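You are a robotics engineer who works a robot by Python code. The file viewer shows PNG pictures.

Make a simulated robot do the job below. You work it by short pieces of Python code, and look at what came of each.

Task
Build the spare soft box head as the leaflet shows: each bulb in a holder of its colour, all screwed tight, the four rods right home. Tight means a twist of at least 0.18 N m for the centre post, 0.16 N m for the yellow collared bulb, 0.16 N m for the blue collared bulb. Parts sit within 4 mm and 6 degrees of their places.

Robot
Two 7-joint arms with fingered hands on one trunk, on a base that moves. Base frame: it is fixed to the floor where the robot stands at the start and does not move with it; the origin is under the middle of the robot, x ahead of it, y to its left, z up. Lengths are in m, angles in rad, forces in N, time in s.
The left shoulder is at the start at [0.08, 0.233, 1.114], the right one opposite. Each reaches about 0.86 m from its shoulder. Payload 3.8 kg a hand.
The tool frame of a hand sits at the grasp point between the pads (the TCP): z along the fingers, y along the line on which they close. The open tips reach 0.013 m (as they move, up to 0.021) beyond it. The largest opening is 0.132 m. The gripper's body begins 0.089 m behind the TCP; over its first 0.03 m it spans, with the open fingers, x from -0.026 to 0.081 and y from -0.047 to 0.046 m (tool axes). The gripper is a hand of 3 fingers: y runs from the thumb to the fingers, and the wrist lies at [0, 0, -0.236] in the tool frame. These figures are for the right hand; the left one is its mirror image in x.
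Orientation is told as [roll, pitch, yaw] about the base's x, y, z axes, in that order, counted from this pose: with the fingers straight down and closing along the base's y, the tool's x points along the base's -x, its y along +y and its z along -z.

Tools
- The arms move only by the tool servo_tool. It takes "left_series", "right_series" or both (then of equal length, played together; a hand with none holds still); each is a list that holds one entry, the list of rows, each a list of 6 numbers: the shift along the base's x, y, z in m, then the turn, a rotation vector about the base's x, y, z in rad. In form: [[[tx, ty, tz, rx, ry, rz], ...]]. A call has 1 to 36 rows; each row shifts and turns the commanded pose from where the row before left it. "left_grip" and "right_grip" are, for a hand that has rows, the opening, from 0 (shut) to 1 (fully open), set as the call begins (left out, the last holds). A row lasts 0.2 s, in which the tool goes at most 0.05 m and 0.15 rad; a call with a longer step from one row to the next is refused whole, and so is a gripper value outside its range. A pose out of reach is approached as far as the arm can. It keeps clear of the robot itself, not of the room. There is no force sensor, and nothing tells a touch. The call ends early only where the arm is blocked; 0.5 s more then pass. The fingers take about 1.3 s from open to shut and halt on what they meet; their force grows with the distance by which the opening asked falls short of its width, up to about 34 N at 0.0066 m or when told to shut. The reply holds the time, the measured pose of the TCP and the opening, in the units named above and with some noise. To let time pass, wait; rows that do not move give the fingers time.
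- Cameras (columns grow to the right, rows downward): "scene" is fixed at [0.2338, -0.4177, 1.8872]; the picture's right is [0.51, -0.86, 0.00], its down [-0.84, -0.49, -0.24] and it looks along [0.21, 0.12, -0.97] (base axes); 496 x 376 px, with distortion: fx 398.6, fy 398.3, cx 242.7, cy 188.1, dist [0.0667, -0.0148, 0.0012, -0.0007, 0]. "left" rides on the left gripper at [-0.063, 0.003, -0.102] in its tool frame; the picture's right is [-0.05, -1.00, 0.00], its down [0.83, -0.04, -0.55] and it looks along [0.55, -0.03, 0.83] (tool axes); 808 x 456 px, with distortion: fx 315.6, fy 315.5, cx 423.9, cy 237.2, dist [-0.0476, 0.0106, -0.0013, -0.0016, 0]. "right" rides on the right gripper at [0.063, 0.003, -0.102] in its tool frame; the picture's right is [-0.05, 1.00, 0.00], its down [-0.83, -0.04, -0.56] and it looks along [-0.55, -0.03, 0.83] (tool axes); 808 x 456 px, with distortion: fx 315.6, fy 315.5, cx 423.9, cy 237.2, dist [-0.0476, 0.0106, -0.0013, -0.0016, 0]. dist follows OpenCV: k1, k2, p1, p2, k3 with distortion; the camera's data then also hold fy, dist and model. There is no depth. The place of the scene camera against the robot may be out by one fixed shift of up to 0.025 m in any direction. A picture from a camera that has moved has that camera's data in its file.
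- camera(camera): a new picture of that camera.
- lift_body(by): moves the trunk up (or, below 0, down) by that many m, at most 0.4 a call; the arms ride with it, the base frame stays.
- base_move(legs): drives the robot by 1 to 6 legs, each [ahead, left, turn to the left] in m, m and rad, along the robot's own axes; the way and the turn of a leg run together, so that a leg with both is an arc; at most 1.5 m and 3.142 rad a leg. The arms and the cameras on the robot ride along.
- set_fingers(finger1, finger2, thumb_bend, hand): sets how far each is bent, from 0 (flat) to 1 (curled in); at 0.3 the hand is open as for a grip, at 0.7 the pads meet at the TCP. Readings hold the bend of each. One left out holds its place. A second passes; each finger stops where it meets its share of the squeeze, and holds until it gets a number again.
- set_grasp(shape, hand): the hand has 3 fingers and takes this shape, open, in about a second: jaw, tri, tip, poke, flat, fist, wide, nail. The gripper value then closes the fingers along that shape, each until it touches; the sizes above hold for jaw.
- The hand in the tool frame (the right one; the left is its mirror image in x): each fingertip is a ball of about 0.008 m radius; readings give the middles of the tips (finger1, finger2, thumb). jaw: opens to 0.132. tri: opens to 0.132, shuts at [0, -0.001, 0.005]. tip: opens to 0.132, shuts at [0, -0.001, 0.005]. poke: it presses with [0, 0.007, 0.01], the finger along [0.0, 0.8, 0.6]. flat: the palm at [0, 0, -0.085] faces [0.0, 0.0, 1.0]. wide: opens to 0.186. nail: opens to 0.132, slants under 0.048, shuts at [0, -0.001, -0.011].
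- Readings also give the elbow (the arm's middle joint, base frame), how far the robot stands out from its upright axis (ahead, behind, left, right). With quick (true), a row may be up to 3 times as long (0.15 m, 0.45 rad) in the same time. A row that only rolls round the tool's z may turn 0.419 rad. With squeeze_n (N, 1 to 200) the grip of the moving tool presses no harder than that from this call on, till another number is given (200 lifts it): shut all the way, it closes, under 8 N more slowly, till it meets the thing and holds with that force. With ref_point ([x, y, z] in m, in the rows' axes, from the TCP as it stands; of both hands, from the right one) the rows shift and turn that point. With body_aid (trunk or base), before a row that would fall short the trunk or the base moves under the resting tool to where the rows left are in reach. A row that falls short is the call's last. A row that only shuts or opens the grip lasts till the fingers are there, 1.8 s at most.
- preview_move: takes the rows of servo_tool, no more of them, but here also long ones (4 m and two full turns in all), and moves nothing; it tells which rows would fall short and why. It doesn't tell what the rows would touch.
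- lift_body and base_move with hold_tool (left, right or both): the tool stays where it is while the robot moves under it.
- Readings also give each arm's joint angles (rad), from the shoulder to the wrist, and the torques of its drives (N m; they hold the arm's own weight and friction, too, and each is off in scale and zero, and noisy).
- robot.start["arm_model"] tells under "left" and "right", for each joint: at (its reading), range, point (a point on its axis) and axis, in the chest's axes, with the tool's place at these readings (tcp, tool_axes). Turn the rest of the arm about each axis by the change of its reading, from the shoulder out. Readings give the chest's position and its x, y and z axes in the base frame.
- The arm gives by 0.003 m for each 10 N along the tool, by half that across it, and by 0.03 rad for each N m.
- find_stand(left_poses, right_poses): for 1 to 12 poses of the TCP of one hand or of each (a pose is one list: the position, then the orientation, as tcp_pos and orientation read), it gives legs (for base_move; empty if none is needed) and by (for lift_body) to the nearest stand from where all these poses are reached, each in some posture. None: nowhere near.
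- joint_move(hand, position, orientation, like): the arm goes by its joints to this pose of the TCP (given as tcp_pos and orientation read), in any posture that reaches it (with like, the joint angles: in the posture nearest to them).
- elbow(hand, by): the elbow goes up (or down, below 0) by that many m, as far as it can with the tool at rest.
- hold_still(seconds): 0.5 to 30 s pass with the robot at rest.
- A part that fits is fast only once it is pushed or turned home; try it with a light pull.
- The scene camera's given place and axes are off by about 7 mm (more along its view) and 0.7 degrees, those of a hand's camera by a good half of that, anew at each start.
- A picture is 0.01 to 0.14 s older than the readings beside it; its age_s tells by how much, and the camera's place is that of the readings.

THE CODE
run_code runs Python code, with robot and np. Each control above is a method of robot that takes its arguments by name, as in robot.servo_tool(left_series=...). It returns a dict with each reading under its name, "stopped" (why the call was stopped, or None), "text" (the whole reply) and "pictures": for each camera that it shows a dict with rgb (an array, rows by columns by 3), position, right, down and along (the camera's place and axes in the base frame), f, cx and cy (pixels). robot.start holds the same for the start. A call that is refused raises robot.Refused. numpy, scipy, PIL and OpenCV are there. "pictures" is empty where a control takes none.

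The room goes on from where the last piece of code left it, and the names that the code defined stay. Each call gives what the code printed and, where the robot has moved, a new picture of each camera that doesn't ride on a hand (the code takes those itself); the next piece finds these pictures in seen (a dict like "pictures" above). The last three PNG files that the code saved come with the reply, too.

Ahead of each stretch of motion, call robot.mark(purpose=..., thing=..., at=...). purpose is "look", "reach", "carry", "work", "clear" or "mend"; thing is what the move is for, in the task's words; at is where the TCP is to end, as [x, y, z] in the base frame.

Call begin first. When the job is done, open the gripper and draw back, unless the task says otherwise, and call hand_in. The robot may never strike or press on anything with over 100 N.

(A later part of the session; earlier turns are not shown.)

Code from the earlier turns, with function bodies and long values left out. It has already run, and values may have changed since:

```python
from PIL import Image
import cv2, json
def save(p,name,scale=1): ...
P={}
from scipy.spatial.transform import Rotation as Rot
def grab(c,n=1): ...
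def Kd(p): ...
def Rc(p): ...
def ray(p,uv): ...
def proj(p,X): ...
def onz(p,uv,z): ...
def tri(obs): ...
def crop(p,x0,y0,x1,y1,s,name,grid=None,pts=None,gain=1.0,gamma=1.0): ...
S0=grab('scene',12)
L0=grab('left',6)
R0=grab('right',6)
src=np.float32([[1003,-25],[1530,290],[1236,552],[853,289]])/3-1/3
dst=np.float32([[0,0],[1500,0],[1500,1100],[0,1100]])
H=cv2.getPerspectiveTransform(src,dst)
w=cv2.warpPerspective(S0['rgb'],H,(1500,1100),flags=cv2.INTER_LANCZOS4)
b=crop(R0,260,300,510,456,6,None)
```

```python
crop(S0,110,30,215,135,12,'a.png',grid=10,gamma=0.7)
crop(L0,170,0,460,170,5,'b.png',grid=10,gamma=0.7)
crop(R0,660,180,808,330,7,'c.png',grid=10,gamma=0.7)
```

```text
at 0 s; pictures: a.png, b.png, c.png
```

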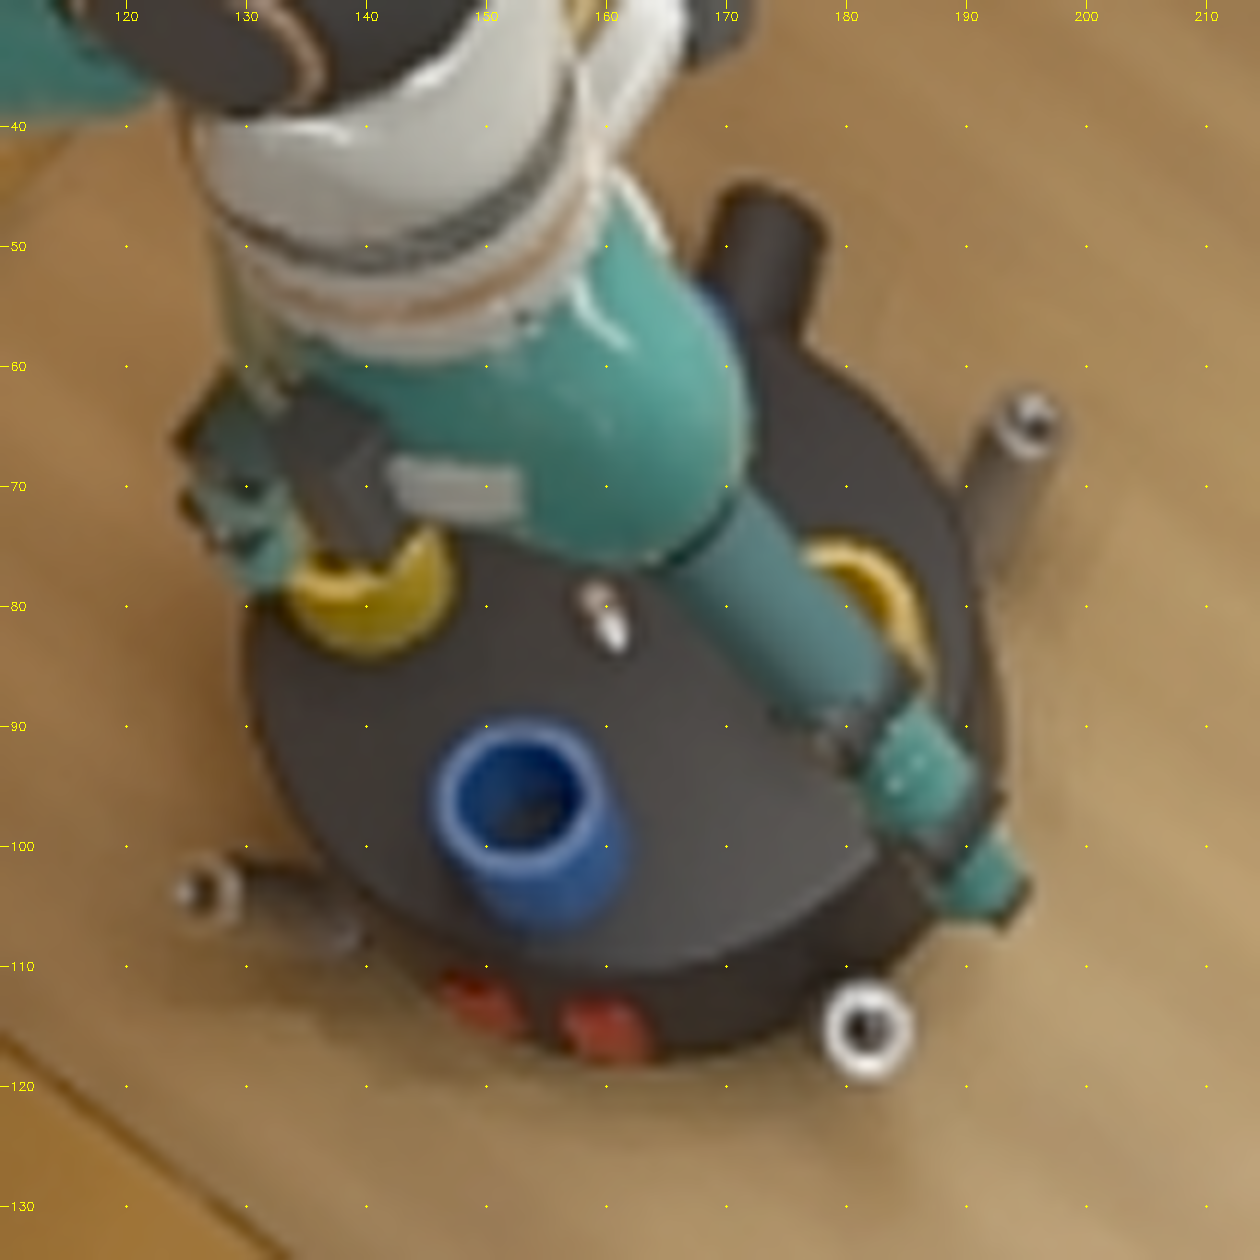

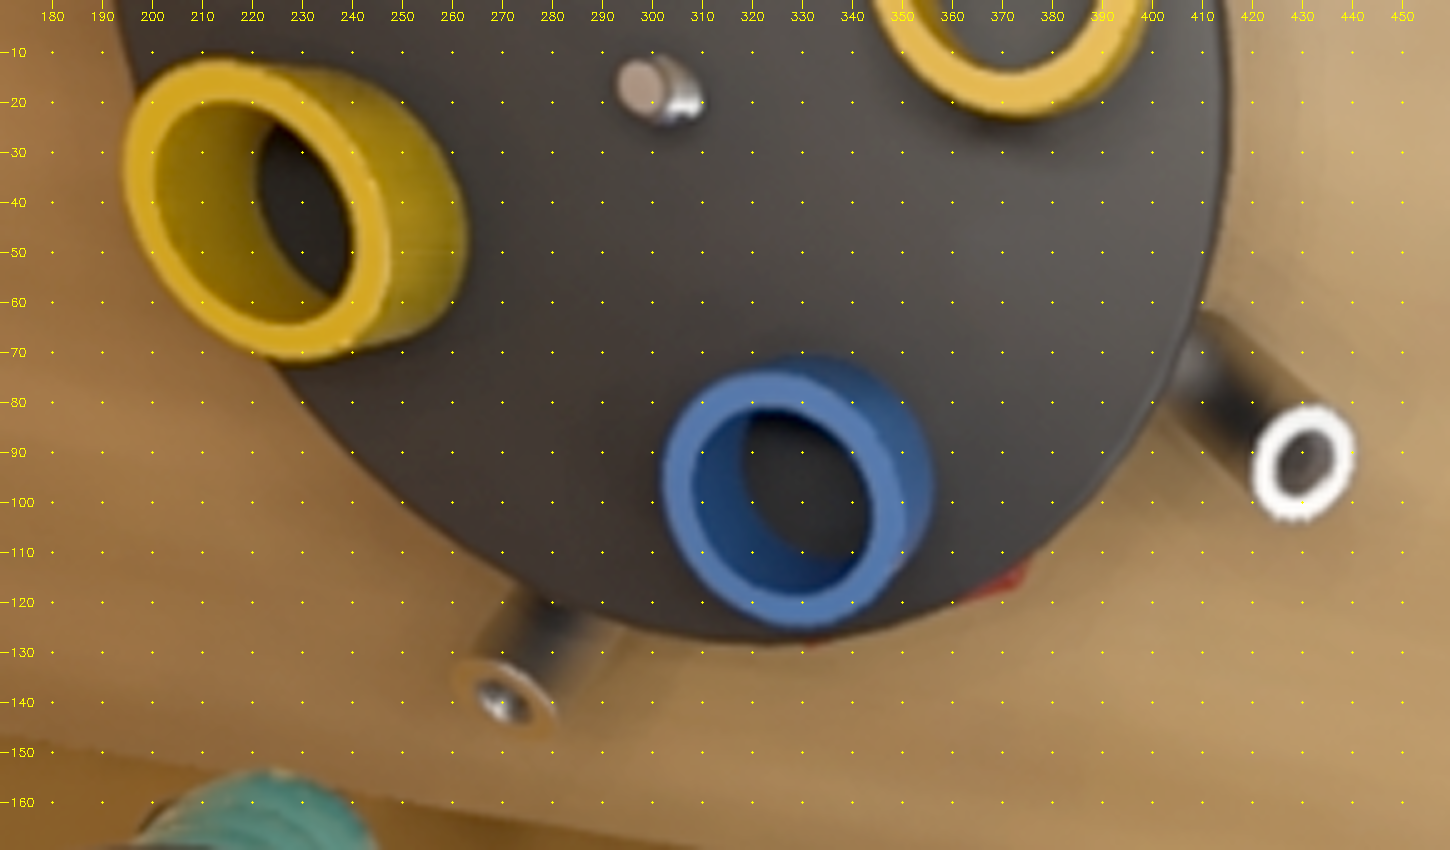

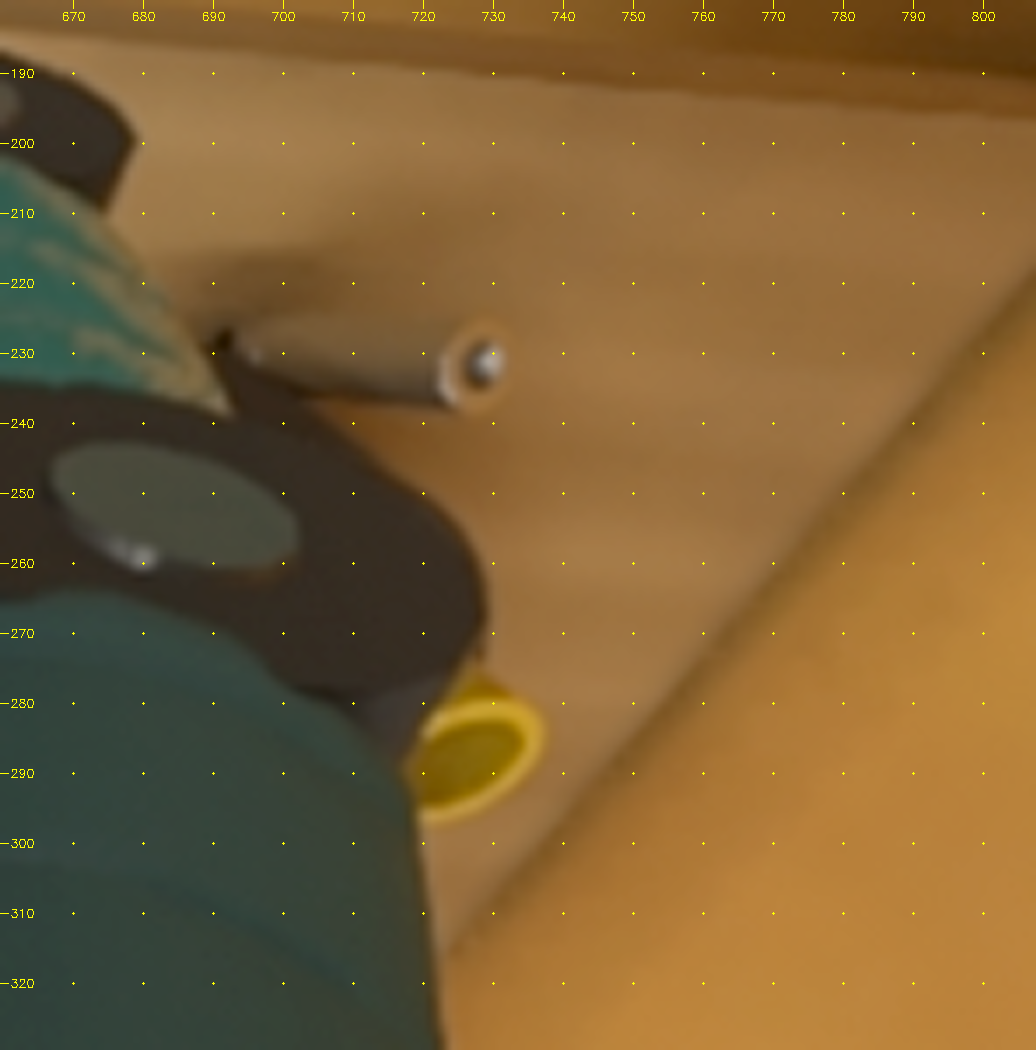

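```python
F={
'rodtipA':dict(S=(225.3,181.2),R=(503,205.7),L=(594.3,187.3)),
'rodtipB':dict(S=(231.5,174.1),R=(499.4,221.2),L=(605.3,165.7)),
'rodtipC':dict(S=(237.5,166.7),R=(495.8,235.8),L=(617.3,142.1)),
'rodtipD':dict(S=(244,159.5),R=(492.5,249.5),L=(630.5,116.5)),
'rodfA':dict(S=(240.5,192.5),R=(469.3,203.9),L=(634.3,195.8)),
'rodfB':dict(S=(246.5,184.7),R=(466.6,219.5),L=(647,174.8)),
'rodfC':dict(S=(252.5,177.3),R=(464,234.2),L=(660.7,151.8)),
'rodfD':dict(S=(258.8,170.2),R=(461.4,247.9),L=(675.2,127)),
'rodendA':dict(S=(325.5,257.2),R=(279,190)),
'rodendB':dict(S=(331.4,248.8),R=(282,206.4)),
'rodendC':dict(S=(337.3,240.5),R=(285,222)),
'rodendD':dict(S=(343.1,232.4),R=(287.7,236.2)),
'reflNL':dict(S=(251,142.3),R=(494.3,275.6),L=(650.3,64.3)),
'reflNR':dict(S=(294.3,176.7),R=(404.5,268),L=(782.5,104.3)),
'reflFL':dict(S=(285.5,103.3),R=(476.3,333.6)),
'reflFR':dict(S=(328.5,135.2),R=(399.3,328.3)),
'holeNL':dict(S=(269,144),R=(467.7,280.5),L=(689.7,29.2)),
'holeNR':dict(S=(291.4,161.3),R=(424,276.8),L=(758.7,51.5)),
'holeFL':dict(S=(286.6,123.3),R=(460,311)),
'holeFR':dict(S=(309,140.4),R=(419.3,307.9)),
'holeC':dict(S=(289,142.1),R=(442.8,294.3)),
'bulbNL':dict(S=(324,175.3),R=(363.2,306.8)),
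'bulbNR':dict(S=(349.2,194.2),R=(312.8,303.7)),
'bulbFL':dict(S=(342.5,151.3),R=(365,340)),
'bulbFR':dict(S=(367.4,169.2),R=(318.5,338.3)),
'disc':dict(S=(369.1,215.1),R=(281.2,271.9)),
'cap':dict(S=(334.8,261.6),R=(265,192.2)),
'postbase':dict(S=(386.8,192),R=(289,302.5)),
'stud':dict(S=(159.2,79.3),L=(297.5,17)),
'blueN':dict(S=(152.7,95.8),L=(326.4,99.4)),
'sockNR':dict(S=(181.8,115.3),L=(430.3,92.1)),
'sockNL':dict(S=(126.3,103.8),L=(270.3,139.7),R=(728.3,231.7)),
'yelL':dict(L=(220.8,41.5),R=(727,288.2)),
}
cams=dict(S=S0,R=R0,L=L0)
for k,v in F.items():
    X,e=tri([(cams[c],np.array(uv)) for c,uv in v.items()])
    s=''
    if 'L' in v and 'R' in v:
        X2,e2=tri([(cams[c],np.array(v[c])) for c in 'LR']); s=f' LR {X2.round(4)} {e2}'
    print(k,X.round(4),e,s)
```

```text
rodtipA [ 0.4392 -0.2349  0.8642] [array([-2.5,  1.7]), array([-0.3,  1.7]), array([ 4., -4.])]  LR [ 0.4352 -0.2336  0.864 ] [array([ 1.6, -0.8]), array([ 0.9, -0.8])]
rodtipB [ 0.4648 -0.2385  0.8641] [array([-2.5,  1.5]), array([-0.5,  1.2]), array([ 4.6, -4.4])]  LR [ 0.4609 -0.2368  0.8646] [array([ 1.9, -0.9]), array([ 0.9, -0.9])]
rodtipC [ 0.4906 -0.242   0.8642] [array([-2.4,  1.5]), array([-0.4,  0.9]), array([ 5., -5.])]  LR [ 0.4867 -0.2402  0.8648] [array([ 2.2, -1.1]), array([ 1., -1.])]
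rodtipD [ 0.5167 -0.246   0.8639] [array([-2.7,  1.5]), array([-0.9,  0.7]), array([ 5.7, -5.8])]  LR [ 0.5125 -0.2437  0.8652] [array([ 2.4, -1.2]), array([ 0.9, -1. ])]
rodfA [ 0.4327 -0.285   0.8652] [array([-2.7,  1.7]), array([-0.4,  1.4]), array([ 4.9, -4.3])]  LR [ 0.4285 -0.2831  0.8656] [array([ 2. , -0.8]), array([ 1. , -1.1])]
rodfB [ 0.4587 -0.2883  0.8656] [array([-2.6,  1.9]), array([-0.3,  1.4]), array([ 5.2, -4.8])]  LR [ 0.4543 -0.2866  0.866 ] [array([ 2.2, -0.9]), array([ 1. , -1.1])]
rodfC [ 0.4846 -0.2918  0.8655] [array([-2.5,  1.8]), array([-0.4,  1.1]), array([ 5.4, -5.2])]  LR [ 0.4802 -0.29    0.8662] [array([ 2.3, -1. ]), array([ 0.9, -1.1])]
rodfD [ 0.5104 -0.2959  0.8648] [array([-2.6,  1.7]), array([-0.7,  0.8]), array([ 6. , -5.8])]  LR [ 0.5059 -0.2936  0.866 ] [array([ 2.6, -1.1]), array([ 0.9, -1.1])]
rodendA [ 0.4056 -0.5637  0.8453] [array([0.2, 1.4]), array([1.9, 1.8])] 
rodendB [ 0.4324 -0.5668  0.8464] [array([0.2, 1.4]), array([1.8, 1.6])] 
rodendC [ 0.4593 -0.5698  0.8474] [array([0.3, 1.2]), array([1.7, 1.3])] 
rodendD [ 0.4857 -0.5732  0.8477] [array([0.3, 1.2]), array([1.7, 1.2])] 
reflNL [ 0.5644 -0.2404  0.873 ] [array([-2.5,  2.1]), array([-0.3,  0.7]), array([ 7.1, -8.5])]  LR [ 0.5592 -0.2387  0.874 ] [array([ 3.5, -2. ]), array([ 1. , -1.3])]
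reflNR [ 0.5404 -0.3879  0.8715] [array([-2.2,  2.1]), array([0.1, 0.3]), array([ 9. , -7.1])]  LR [ 0.5356 -0.386   0.8726] [array([ 4.7, -1.6]), array([ 1. , -1.6])]
reflFL [ 0.7274 -0.263   0.8577] [array([-0.7, -0.4]), array([-1.1, -0. ])] 
reflFR [ 0.7045 -0.4133  0.8565] [array([0., 0.]), array([0.1, 0. ])] 
holeNL [ 0.5941 -0.2814  0.848 ] [array([-2.4,  2. ]), array([-0.4,  0.3]), array([ 7.8, -9.1])]  LR [ 0.5888 -0.2793  0.8497] [array([ 4. , -2.3]), array([ 1. , -1.4])]
holeNR [ 0.5819 -0.3589  0.8471] [array([-2.3,  2.1]), array([-0.3,  0.2]), array([ 9. , -8.6])]  LR [ 0.5765 -0.3563  0.8489] [array([ 4.6, -2. ]), array([ 0.9, -1.5])]
holeFL [ 0.6873 -0.293   0.8326] [array([-0.4, -0.2]), array([-0.6, -0. ])] 
holeFR [ 0.6743 -0.3729  0.8324] [array([-0.1, -0.1]), array([-0.3, -0. ])] 
holeC [ 0.6426 -0.3262  0.8294] [array([-0.3, -0.2]), array([-0.6, -0.1])] 
bulbNL [ 0.5738 -0.4537  0.9221] [array([-0., -0.]), array([-0., -0.])] 
bulbNR [ 0.561  -0.5299  0.9248] [array([0.1, 0.2]), array([0.3, 0.1])] 
bulbFL [ 0.6538 -0.4639  0.9225] [array([-0.1, -0.1]), array([-0.2, -0.1])] 
bulbFR [ 0.6402 -0.5394  0.9277] [array([0.2, 0.2]), array([0.4, 0.2])] 
disc [ 0.5638 -0.6113  0.8418] [array([0.3, 0.8]), array([1.2, 0.7])] 
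cap [ 0.4094 -0.5894  0.8405] [array([0.1, 1.1]), array([1.4, 1.3])] 
postbase [ 0.6478 -0.6253  0.8336] [array([0.3, 0.7]), array([0.9, 0.5])] 
stud [0.5742 0.0384 0.9498] [array([-1.5, -0.4]), array([ 5.7, -2.4])] 
blueN [0.5269 0.0262 0.9506] [array([-1.2, -0.4]), array([ 4.3, -1.7])] 
sockNR [ 0.5307 -0.0475  0.9045] [array([-2.3,  0.3]), array([ 5.9, -4.9])] 
sockNL [0.482  0.0965 0.8991] [array([-2. ,  1.5]), array([ 1.7, -2.8]), array([-0.9,  2.9])]  LR [0.4788 0.0994 0.8962] [array([ 0.5, -0.3]), array([ 0.5, -0.1])]
yelL [0.5567 0.1029 0.9346] [array([-1.2,  0.8]), array([-0.8,  0.1])]  LR [0.5567 0.1029 0.9346] [array([-1.2,  0.8]), array([-0.8,  0.1])]
at 0 s; pictures: none, as the robot has not moved
```

```python
from scipy.optimize import least_squares
def Rtool(o): return Rot.from_euler('xyz',o).as_matrix()@np.diag([-1.,1,-1])
def ori(R): return Rot.from_matrix(R@np.diag([-1.,1,-1])).as_euler('xyz')
def corr(p,d):
    q=dict(p); R=Rc(p)
    q['position']=np.array(p['position'])+R@d[:3]
    R2=R@Rot.from_rotvec(d[3:]).as_matrix()
    q['right'],q['down'],q['along']=R2[:,0],R2[:,1],R2[:,2]
    return q
names=list(F)
X0=np.array([tri([(cams[c],np.array(uv)) for c,uv in F[k].items()])[0] for k in names])
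def res(x):
    D=dict(S=x[:6],L=x[6:12],R=x[12:18]); X=dict(zip(names,x[18:].reshape(-1,3)))
    cc={c:corr(cams[c],D[c]) for c in 'SLR'}
    r=[D['S'][:3]/0.017,D['S'][3:]/0.008,D['L'][:3]/0.003,D['L'][3:]/0.005,D['R'][:3]/0.003,D['R'][3:]/0.005]
    for c in 'SLR':
        ks=[k for k in names if c in F[k]]
        r.append(((proj(cc[c],np.array([X[k] for k in ks]))-np.array([F[k][c] for k in ks]))/(0.35 if c=='S' else 0.5)).ravel())
    for g in [[k for k in names if k.startswith('rod')],[k for k in names if k.startswith('refl')],[k for k in names if k.startswith('hole')],[k for k in names if k.startswith('bulb')],['sockNR','sockNL'],['blueN','yelL']]:
        z=np.array([X[k][2] for k in g]); r.append((z-z.mean())/0.0005)
    return np.concatenate(r)
sol=least_squares(res,np.r_[np.zeros(18),X0.ravel()],x_scale=0.001)
print(sol.cost,len(sol.fun)); print(sol.x[:18].reshape(3,6).round(4))
W=dict(zip(names,sol.x[18:].reshape(-1,3)))
for k in names: print(k,W[k].round(4))
CAL=dict(scene=sol.x[:6],left=sol.x[6:12],right=sol.x[12:18])
print(robot.camera(camera='left')['text'])
print([m for m in dir(robot) if not m.startswith('_')])
```

```text
22.10660533402466 205
[[-0.0056 -0.0001 -0.0013 -0.0078 -0.0034  0.0034]
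 [ 0.0001  0.0007 -0.0019  0.0061  0.0026 -0.0011]
 [-0.0001 -0.0014  0.0015  0.0022 -0.0002  0.001 ]]
rodtipA [ 0.4354 -0.2347  0.8626]
rodtipB [ 0.4611 -0.2382  0.8626]
rodtipC [ 0.4871 -0.2416  0.8627]
rodtipD [ 0.5131 -0.2455  0.8627]
rodfA [ 0.4288 -0.2848  0.863 ]
rodfB [ 0.4548 -0.2883  0.8632]
rodfC [ 0.4809 -0.2919  0.8632]
rodfD [ 0.5068 -0.2957  0.8631]
rodendA [ 0.3927 -0.5552  0.8628]
rodendB [ 0.4189 -0.5586  0.8628]
rodendC [ 0.4453 -0.5619  0.8629]
rodendD [ 0.4711 -0.5653  0.8628]
reflNL [ 0.5604 -0.24    0.871 ]
reflNR [ 0.5366 -0.3873  0.8708]
reflFL [ 0.7076 -0.2643  0.8707]
reflFR [ 0.6841 -0.4104  0.8707]
holeNL [ 0.5903 -0.2808  0.8465]
holeNR [ 0.5779 -0.3581  0.8464]
holeFL [ 0.6682 -0.2934  0.8465]
holeFR [ 0.6552 -0.3711  0.8465]
holeC [ 0.6228 -0.3259  0.8464]
bulbNL [ 0.5574 -0.4494  0.9341]
bulbNR [ 0.5465 -0.5242  0.9342]
bulbFL [ 0.6357 -0.4596  0.934 ]
bulbFR [ 0.6257 -0.5344  0.9343]
disc [ 0.5485 -0.6036  0.8539]
cap [ 0.3974 -0.5811  0.8552]
postbase [ 0.6311 -0.6179  0.8445]
stud [0.5753 0.0528 0.9184]
blueN [0.5233 0.035  0.9301]
sockNR [ 0.5268 -0.044   0.892 ]
sockNL [0.4791 0.1013 0.8921]
yelL [0.5583 0.1054 0.9301]
taken
['Refused', 'start']
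at 0 s; pictures: none, as the robot has not moved
```

```python
Sc=corr(S0,CAL['scene']);Lc=corr(L0,CAL['left']);Rcc=corr(R0,CAL['right'])
for n,uv,z in [('tableNL',(74,88),.84),('tableNR',(342.5,294),.84),('tableFar',(264,0),.84),('tableleft',(120,40),.84),('leafL',(284,96),.84),('leafR',(412,184),.84),('trayNL',(209,179),.852),('trayNR',(344,282),.852),('trayFL',(275,98),.852),('trayFR',(407,192),.852),('wallfloor1',(158,155),0),('wallfloor2',(100,220),0),('spigot',(173.5,47),.875)]:
    print(n,onz(Sc,np.array(uv),z).round(3))
for n,uv,z in [('wallfloorL1',(323,175),0),('wallfloorL2',(322,330),0),('footL',(380,185),0.05),('knee',(365,230),0.1)]:
    print(n,onz(Lc,np.array(uv),z).round(3))
for n,uv,z in [('box1',(398,75),0.15),('box2',(503,83),0.15),('wallfloorR',(570,165),0),('wallfloorR2',(620,5),0),('cab',(203,65),0.9)]:
    print(n,onz(Rcc,np.array(uv),z).round(3))
AM=robot.start['arm_model']
def fk(h,q,full=False):
    m=AM[h];R=np.eye(3);t=np.zeros(3);pts=[];axs=[]
    for i in range(7):
        a=np.array(m['axis'][i]);a=a/np.linalg.norm(a);p=np.array(m['point'][i])
        pts.append(R@p+t);axs.append(R@a)
        Ri=Rot.from_rotvec(a*(q[i]-m['at'][i])).as_matrix()
        t=R@(p-Ri@p)+t;R=R@Ri
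    P=R@np.array(m['tcp'])+t;T=R@np.array(m['tool_axes']).T
    return (P,T,np.array(pts),np.array(axs)) if full else (P,T)
st=robot.start
def chest(s): return np.array(s['chest position']),np.array(s['chest axes']).T
cp,cR=chest(st)
for h in ['left','right']:
    P_,T,pts,axs=fk(h,st[h+'_joint angles'],True)
    print(h,(cp+cR@P_).round(4),(cR@T).round(3)); print((cp+pts@cR.T).round(3))
    print(np.linalg.norm(pts[3]-pts[1]),np.linalg.norm(pts[5]-pts[3]))
# post height from scene: top pin
v=ray(Sc,np.array([405.5,179.5]));b=W['postbase']
t=np.dot(b[:2]-Sc['position'][:2],v[:2])/np.dot(v[:2],v[:2]);print('post top',Sc['position']+t*v)
crop(S0,370,165,420,205,20,'a.png',grid=5,gamma=0.5)
```

```text
tableNL [0.457 0.281 0.84 ]
tableNR [ 0.338 -0.637  0.84 ]
tableFar [ 0.982 -0.041  0.84 ]
tableleft [0.651 0.256 0.84 ]
leafL [ 0.74  -0.245  0.84 ]
leafR [ 0.686 -0.666  0.84 ]
trayNL [ 0.42  -0.191  0.852]
trayNR [ 0.364 -0.625  0.852]
trayFL [ 0.716 -0.228  0.852]
trayFR [ 0.655 -0.662  0.852]
wallfloor1 [0.553 0.273 0.   ]
wallfloor2 [0.143 0.33  0.   ]
spigot [0.696 0.093 0.875]
wallfloorL1 [0.068 0.34  0.   ]
wallfloorL2 [-0.862  0.459  0.   ]
footL [0.059 0.107 0.05 ]
knee [-0.12   0.165  0.1  ]
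box1 [ 0.329 -0.427  0.15 ]
box2 [ 0.369 -0.089  0.15 ]
wallfloorR [0.721 0.257 0.   ]
wallfloorR2 [0.164 0.321 0.   ]
cab [ 0.229 -0.574  0.9  ]
left [ 0.5058 -0.0388  1.0791] [[-1.     0.001  0.001]
 [ 0.001  1.     0.   ]
 [-0.001  0.    -1.   ]]
[[ 0.052  0.175  1.092]
 [ 0.08   0.234  1.113]
 [ 0.175  0.235  1.133]
 [ 0.393  0.208  1.189]
 [ 0.448  0.136  1.231]
 [ 0.506 -0.039  1.315]
 [ 0.506 -0.039  1.26 ]]
0.3237497338782786 0.29909361377265475
right [ 0.2763 -0.3411  1.1697] [[-1.    -0.     0.001]
 [-0.     1.     0.   ]
 [-0.001  0.    -1.   ]]
[[ 0.052 -0.173  1.092]
 [ 0.072 -0.239  1.094]
 [ 0.069 -0.325  1.138]
 [ 0.082 -0.516  1.261]
 [ 0.149 -0.474  1.321]
 [ 0.276 -0.341  1.406]
 [ 0.276 -0.341  1.351]]
0.3237907042357643 0.2990914740609778
post top [ 0.63154983 -0.61703908  0.97176469]
at 0 s; pictures: a.png
```

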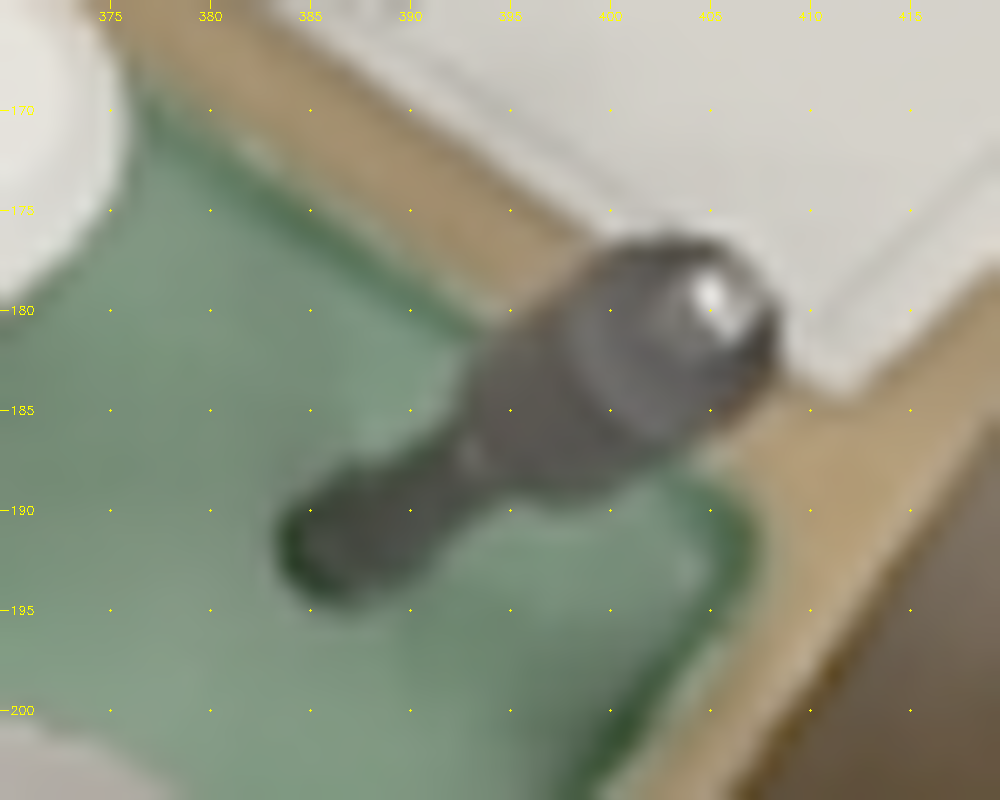

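```python
def onplane(p,uv,P0,n):
    v=ray(p,np.array(uv,float));o=p['position'];return o+v*(np.dot(P0-o,n)/np.dot(v,n))
C=np.array([0.5753,0.0528,0.9])
for nm,p,uv,az in [('sockNL',Rcc,(700,230.2),153.2),('sockNL',Lc,(282,123.5),153.2),('sockNR',Lc,(408.5,72),-116.7),('sockNL',Sc,(135,105.2),153.2)]:
    a=np.radians(az);n=np.array([-np.sin(a),np.cos(a),0]);X=onplane(p,uv,W[nm],n);d=W[nm]-X
    print(nm,X.round(4),np.degrees(np.arctan2(np.hypot(*d[:2]),d[2])).round(1),np.linalg.norm(d).round(3))
for uv,z in [((203,65),0.1),((105,378),0.0),((232,80),0.0)]: print('cab',onz(Rcc,np.array(uv),z).round(3))
poses=[[0.623,-0.326,0.86,0,0,-0.16],[0.631,-0.618,0.945,0,0,-0.16],[0.631,-0.618,1.05,0,0,-0.16],[0.575,0.053,1.07,0,0,0],[0.628,0.07,1.08,0,0,0],[0.558,0.105,1.08,0,0,0],[0.628,0.07,0.98,0,0,0],[0.397,-0.581,0.85,0,0,0],[0.42,-0.4,0.865,0,0,1.41]]
r=robot.find_stand(right_poses=poses);print(r['text'])
```

```text
sockNL [0.4985 0.0915 0.8568] 31.7 0.041
sockNL [0.489  0.0963 0.8728] 29.9 0.022
sockNR [ 0.5373 -0.0233  0.85  ] 28.9 0.048
sockNL [0.4951 0.0932 0.8631] 31.8 0.034
cab [ 0.262 -1.078  0.1  ]
cab [ 2.169 -2.77   0.   ]
cab [ 0.322 -1.053  0.   ]
legs: [[0.0, -0.3, 0.0], [0.0, 0.0, 1.571]]
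by: 0.0
at 0 s; pictures: scene
```

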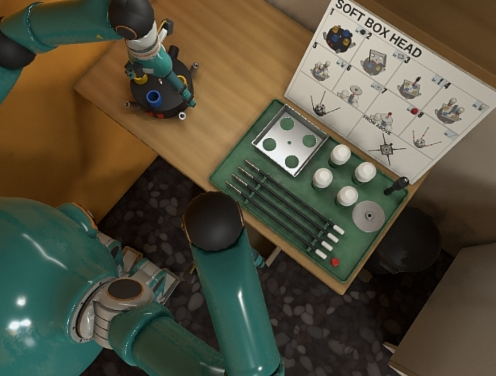

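```python
crop(S0,0,0,170,230,6,'a.png',grid=20,gamma=0.7)
nW=np.array([0.129,0.992,0]);PW=np.array([0.5753,0.0528,0])+0.219*nW
for uv in [(0,17),(0,0),(10,0),(120,0),(130,20)]: print(uv,onplane(Sc,uv,PW,nW).round(3))
for uv in [(807,455),(807,0),(807,230),(760,400)]: print(uv,onplane(Rcc,uv,PW,nW).round(3))
for uv in [(0,455),(0,0),(0,230)]: print(uv,onplane(Lc,uv,PW,nW).round(3))
```

```text
(0, 17) [0.442 0.291 1.155]
(0, 0) [0.465 0.288 1.182]
(10, 0) [0.48  0.286 1.168]
(120, 0) [0.709 0.256 0.945]
(130, 20) [0.712 0.256 0.858]
(807, 455) [0.799 0.245 1.069]
(807, 0) [0.193 0.323 0.62 ]
(807, 230) [0.511 0.282 0.853]
(760, 400) [0.795 0.245 0.982]
(0, 455) [0.246 0.317 1.07 ]
(0, 0) [0.576 0.274 0.905]
(0, 230) [0.425 0.293 0.981]
at 0 s; pictures: a.png
```

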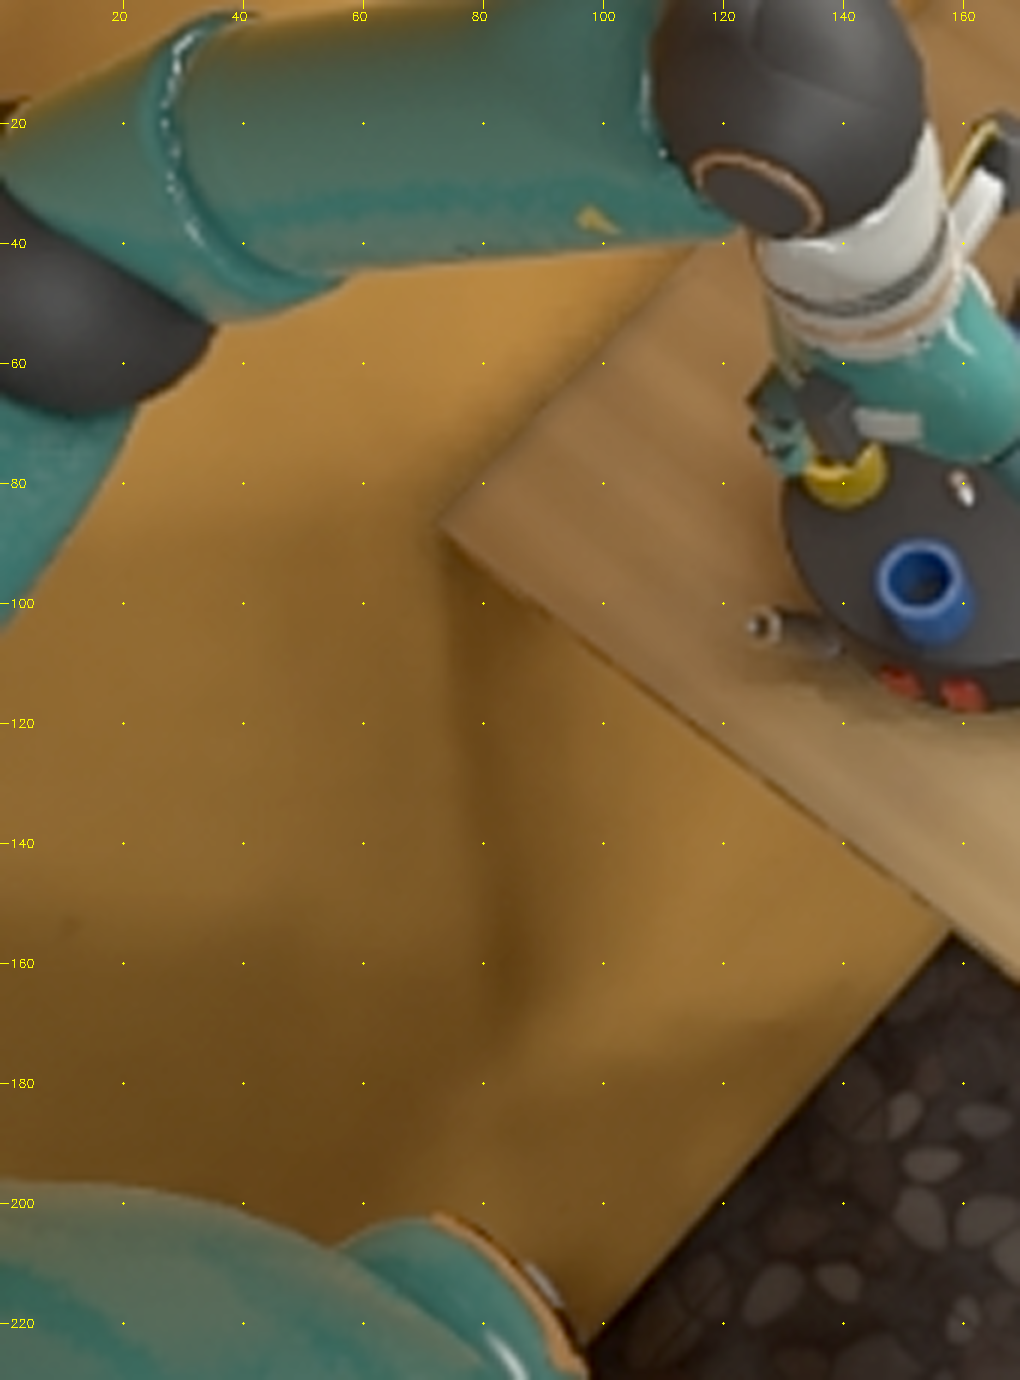

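```python
r=robot.preview_move(left_series=[[[-0.02,0,-0.05,0,-0.6,0],[0,0,-0.05,0,-0.6,0]]])
print(r.keys());print(r['text'])
r=robot.preview_move(right_series=[[[0.35,0.0,-0.3,0,0,0],[0.0,-0.3,0.1,0,0,0]]])
print(r.keys());print(r['text'])
```

```text
dict_keys(['stopped', 'text', 'every row is in reach', 'left fingertips at the last pose, as now bent (base frame)', 'pictures'])
every row is in reach
left fingertips at the last pose, as now bent (base frame): [[0.495, 0.035, 0.989], [0.486, 0.035, 0.967], [0.489, -0.114, 0.978]]
dict_keys(['stopped', 'text', 'right hand would fall short', 'right fingertips at the last pose, as now bent (base frame)', 'pictures'])
right hand would fall short: row 1, 2 (row 1: joint 1, 2 at its end (1 is at the shoulder); short by 0.064 m and 0.0 rad; no clear posture reaches the last pose from here; it does with the base 0.2 m ahead and 0.0 to the left; it does with the tool turned by [-0.367, -0.367, 0.0] rad about the base axes; with body_aid the robot looks for a place from which the rows are in reach)
right fingertips at the last pose, as now bent (base frame): [[0.614, -0.568, 0.965], [0.638, -0.568, 0.965], [0.626, -0.717, 0.966]]
at 0 s; pictures: scene
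```

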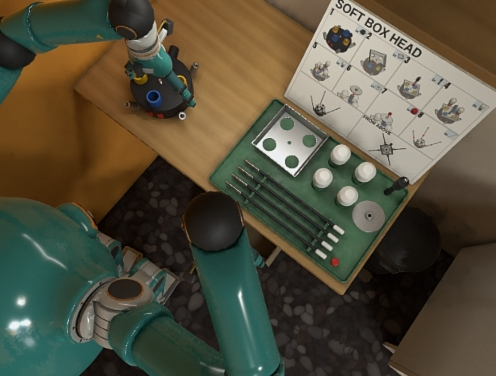

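```python
def Rz(a): return Rot.from_euler('z',a).as_matrix()
def chest_at(x,y,h,dz=0):
    return np.array([x,y,0])+Rz(h)@np.array([0.0374,0.0003,1.1002+dz]), Rz(h)@cR
def ik(h,Pt,Tt,ch,q0,elb=None,iters=60,w=0.0):
    c,R=ch;Pt=R.T@(np.array(Pt)-c);Tt=R.T@Tt;q=np.array(q0,float);lim=np.array(AM[h]['range'])
    def f(q):
        P_,T,pts,axs=fk(h,q,True)
        r=[(P_-Pt)*10,Rot.from_matrix(T@Tt.T).as_rotvec()*2]
        r.append((q-q0)*0.003)
        if elb is not None: r.append((pts[3]-R.T@(elb-c))*0.3)
        return np.concatenate(r)
    s=least_squares(f,np.clip(q,lim[:,0]+1e-3,lim[:,1]-1e-3),bounds=(lim[:,0],lim[:,1]),max_nfev=iters)
    P_,T,pts,axs=fk(h,s.x,True)
    return s.x,np.linalg.norm(P_-Pt),np.linalg.norm(Rot.from_matrix(T@Tt.T).as_rotvec()),c+R@pts[3]
# random-sample map of (wrist position, forearm direction) on the normal branch
def fk4(h,Q):
    m=AM[h];n=len(Q);R=np.tile(np.eye(3),(n,1,1));t=np.zeros((n,3))
    for i in range(4):
        a=np.array(m['axis'][i]);a=a/np.linalg.norm(a);p=np.array(m['point'][i])
        if i==3: E=R@p+t
        Ri=Rot.from_rotvec(np.outer(Q[:,i]-m['at'][i],a)).as_matrix()
        t=np.einsum('nij,nj->ni',R,p-Ri@p)+t;R=R@Ri
    return E,R@np.array(m['point'][5])+t,-(R@np.array(m['axis'][4]))
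rng=np.random.default_rng(0)
lim=np.array(AM['right']['range'])
Q=rng.uniform([-1.05,-0.3,-2.45,0.3],[2.85,1.72,2.45,2.42],(3000000,4))
E,Wr,Fd=fk4('right',Q)
from scipy.spatial import cKDTree
tree=cKDTree(Wr)
if np.mean(np.sum(Fd*(Wr-E),1))<0: Fd=-Fd
dn=np.array([0,0,-1.])
zr=np.array([0.5*np.cos(1.438),0.5*np.sin(1.438),-0.866])
PS={'refl':([0.623,-0.326,0.86],dn),'post':([0.631,-0.618,0.945],dn),'postup':([0.62,-0.6,1.07],dn),'headup':([0.575,0.053,1.07],dn),'farblue':([0.625,0.014,1.03],dn),'disc':([0.549,-0.604,0.85],dn),'cap':([0.397,-0.581,0.85],dn),'capup':([0.41,-0.55,0.95],dn),'rodA':([0.418,-0.37,0.863],zr),'rodAup':([0.43,-0.37,0.98],zr),'mid':([0.56,-0.25,1.07],dn)}
for B in [(0.12,-0.09,0),(0.08,-0.12,0.2),(0.06,-0.14,0.35),(0.04,-0.17,0.48),(0.02,-0.2,0.62)]:
    c,R=chest_at(*B);print(B)
    for k,(p,z) in PS.items():
        w=R.T@(np.array(p)-0.236*z-c);i=np.array(tree.query_ball_point(w,0.02),int)
        ok=i[np.arccos(np.clip(Fd[i]@(R.T@z),-1,1))<1.95] if len(i) else i
        Ew=c+E[ok]@R.T
        print('  ',k,len(i),len(ok),(Ew[:,2].min().round(2),Ew[:,2].max().round(2)) if len(ok) else None)
```

```text
(0.12, -0.09, 0)
   refl 113 63 (np.float64(0.99), np.float64(1.27))
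   post 216 140 (np.float64(1.07), np.float64(1.3))
   postup 211 98 (np.float64(1.18), np.float64(1.36))
   headup 63 32 (np.float64(1.19), np.float64(1.33))
   farblue 69 38 (np.float64(1.17), np.float64(1.33))
   disc 134 74 (np.float64(0.98), np.float64(1.26))
   cap 205 111 (np.float64(0.98), np.float64(1.35))
   capup 225 100 (np.float64(1.06), np.float64(1.36))
   rodA 107 92 (np.float64(0.87), np.float64(1.31))
   rodAup 258 168 (np.float64(0.96), np.float64(1.34))
   mid 118 45 (np.float64(1.19), np.float64(1.34))
(0.08, -0.12, 0.2)
   refl 179 120 (np.float64(0.98), np.float64(1.27))
   post 171 75 (np.float64(1.08), np.float64(1.31))
   postup 142 30 (np.float64(1.19), np.float64(1.36))
   headup 94 39 (np.float64(1.18), np.float64(1.34))
   farblue 95 45 (np.float64(1.16), np.float64(1.32))
   disc 159 95 (np.float64(0.98), np.float64(1.31))
   cap 224 107 (np.float64(0.98), np.float64(1.34))
   capup 201 67 (np.float64(1.08), np.float64(1.37))
   rodA 28 28 (np.float64(0.87), np.float64(1.34))
   rodAup 163 102 (np.float64(0.96), np.float64(1.33))
   mid 103 26 (np.float64(1.19), np.float64(1.32))
(0.06, -0.14, 0.35)
   refl 208 136 (np.float64(0.98), np.float64(1.26))
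   post 160 85 (np.float64(1.08), np.float64(1.33))
   postup 158 33 (np.float64(1.18), np.float64(1.36))
   headup 90 46 (np.float64(1.2), np.float64(1.35))
   farblue 123 52 (np.float64(1.16), np.float64(1.33))
   disc 188 105 (np.float64(0.98), np.float64(1.32))
   cap 258 123 (np.float64(0.98), np.float64(1.34))
   capup 246 92 (np.float64(1.07), np.float64(1.37))
   rodA 1 1 (np.float64(1.12), np.float64(1.12))
   rodAup 53 40 (np.float64(0.97), np.float64(1.35))
   mid 179 62 (np.float64(1.19), np.float64(1.29))
(0.04, -0.17, 0.48)
   refl 211 134 (np.float64(0.98), np.float64(1.26))
   post 180 89 (np.float64(1.06), np.float64(1.32))
   postup 178 32 (np.float64(1.18), np.float64(1.35))
   headup 123 45 (np.float64(1.2), np.float64(1.34))
   farblue 136 64 (np.float64(1.15), np.float64(1.31))
   disc 176 98 (np.float64(1.0), np.float64(1.32))
   cap 250 146 (np.float64(0.98), np.float64(1.34))
   capup 242 84 (np.float64(1.06), np.float64(1.36))
   rodA 0 0 None
   rodAup 16 12 (np.float64(0.97), np.float64(1.15))
   mid 180 65 (np.float64(1.18), np.float64(1.32))
(0.02, -0.2, 0.62)
   refl 168 80 (np.float64(0.99), np.float64(1.29))
   post 177 86 (np.float64(1.08), np.float64(1.33))
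   postup 181 31 (np.float64(1.19), np.float64(1.35))
   headup 153 73 (np.float64(1.19), np.float64(1.34))
   farblue 138 63 (np.float64(1.15), np.float64(1.32))
   disc 160 88 (np.float64(0.97), np.float64(1.31))
   cap 235 115 (np.float64(0.97), np.float64(1.33))
   capup 215 80 (np.float64(1.07), np.float64(1.36))
   rodA 0 0 None
   rodAup 4 4 (np.float64(0.97), np.float64(1.11))
   mid 134 27 (np.float64(1.18), np.float64(1.32))
at 0 s; pictures: none, as the robot has not moved
```

```python
ST=dict(robot.start)
PICS={'S0':S0,'L0':L0,'R0':R0}
for k,c in [('S0','scene'),('L0','left'),('R0','right')]: PICS[k]['cam']=c
def upd(r,show=True):
    global ST
    for k,v in r.items():
        if k!='pictures': ST[k]=v
    if show:
        print('t',r.get('time_s'),'stopped',r.get('stopped'))
        for h in ['left','right']:
            if h+'_tcp_pos' in r: print(' ',h,r[h+'_tcp_pos'],r[h+'_orientation'],'w',r[h+'_gripper_width'],'elb',r[h+'_elbow'],'\n    q',r[h+'_joint angles'],'tq',r[h+'_joint torques'])
    return r
def pose(h): return np.array(ST[h+'_tcp_pos'],float),Rtool(ST[h+'_orientation'])
def snap(name,c,n=4):
    p=grab(c,n);p['cam']=c
    if c!='scene': p['tcp']=pose(c)
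    PICS[name]=p;return p
def cc(name):
    p=PICS[name] if isinstance(name,str) else name
    return corr(p,CAL[p['cam']])
th=0.5;d=np.array([0.03+0.0035,-0.17-0.0005])
V=np.array([[np.sin(th)/th,-(1-np.cos(th))/th],[(1-np.cos(th))/th,np.sin(th)/th]])
a,l=np.linalg.solve(V,d);print(a,l)
robot.mark(purpose='reach',thing='reflector',at=[0.623,-0.326,0.86])
r=upd(robot.base_move(legs=[[float(a),float(l),th]]));print(r['text'])
snap('S1','scene',8);snap('L1','left');snap('R1','right')
save(PICS['S1'],'a.png',3);save(PICS['L1'],'b.png',2);save(PICS['R1'],'c.png',2)
```

```text
-0.009825842071090229 -0.1753080276680332
t 2.3 stopped None
  left [0.4959, 0.0375, 1.0804] [-0.001, -0.002, 0.499] w 0.132 elb [0.281, 0.1992, 1.1905] 
    q [2.168, 0.478, -0.937, 1.204, -1.51, 2.002, -0.318] tq [19.05, 4.87, 4.58, -0.51, -0.26, -0.11, 0.02]
  right [0.4383, -0.3367, 1.17] [0.0, -0.002, 0.496] w 0.1322 elb [0.3507, -0.5886, 1.263] 
    q [1.044, 2.121, 0.175, 1.995, -0.707, 2.002, 2.377] tq [3.73, 6.67, 4.58, -2.23, 0.01, -0.04, 0.0]
time_s: 2.3
left_tcp_pos: [0.4959, 0.0375, 1.0804]
left_orientation: [-0.001, -0.002, 0.499]
left_gripper_width: 0.132
left_shape: jaw
left_bend: [0.3, 0.3, 0.3]
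left_fingertips: [[-0.0121, 0.0739, 0.0045], [0.0119, 0.0735, 0.0064], [0.0004, -0.0749, 0.0043]]
left_joint angles: [2.168, 0.478, -0.937, 1.204, -1.51, 2.002, -0.318]
left_joint torques: [19.05, 4.87, 4.58, -0.51, -0.26, -0.11, 0.02]
left_elbow: [0.281, 0.1992, 1.1905]
right_tcp_pos: [0.4383, -0.3367, 1.17]
right_orientation: [0.0, -0.002, 0.496]
right_gripper_width: 0.1322
right_shape: jaw
right_bend: [0.3, 0.3, 0.3]
right_fingertips: [[0.0121, 0.0739, 0.0054], [-0.0119, 0.0734, 0.0058], [-0.0001, -0.0742, 0.0043]]
right_joint angles: [1.044, 2.121, 0.175, 1.995, -0.707, 2.002, 2.377]
right_joint torques: [3.73, 6.67, 4.58, -2.23, 0.01, -0.04, 0.0]
right_elbow: [0.3507, -0.5886, 1.263]
trunk travel left (down, up): [-0.4, 0.082]
robot x, y, heading: [0.0365, -0.1674, 0.497]
stands out: [0.593, 0.28, 0.301, 0.594]
chest position: [0.0613, -0.1528, 1.1009]
chest axes: [[0.8042, 0.4363, -0.4037], [-0.4771, 0.8789, -0.0006], [0.3545, 0.1931, 0.9149]]
at 2 s; pictures: scene, a.png, b.png, c.png
```

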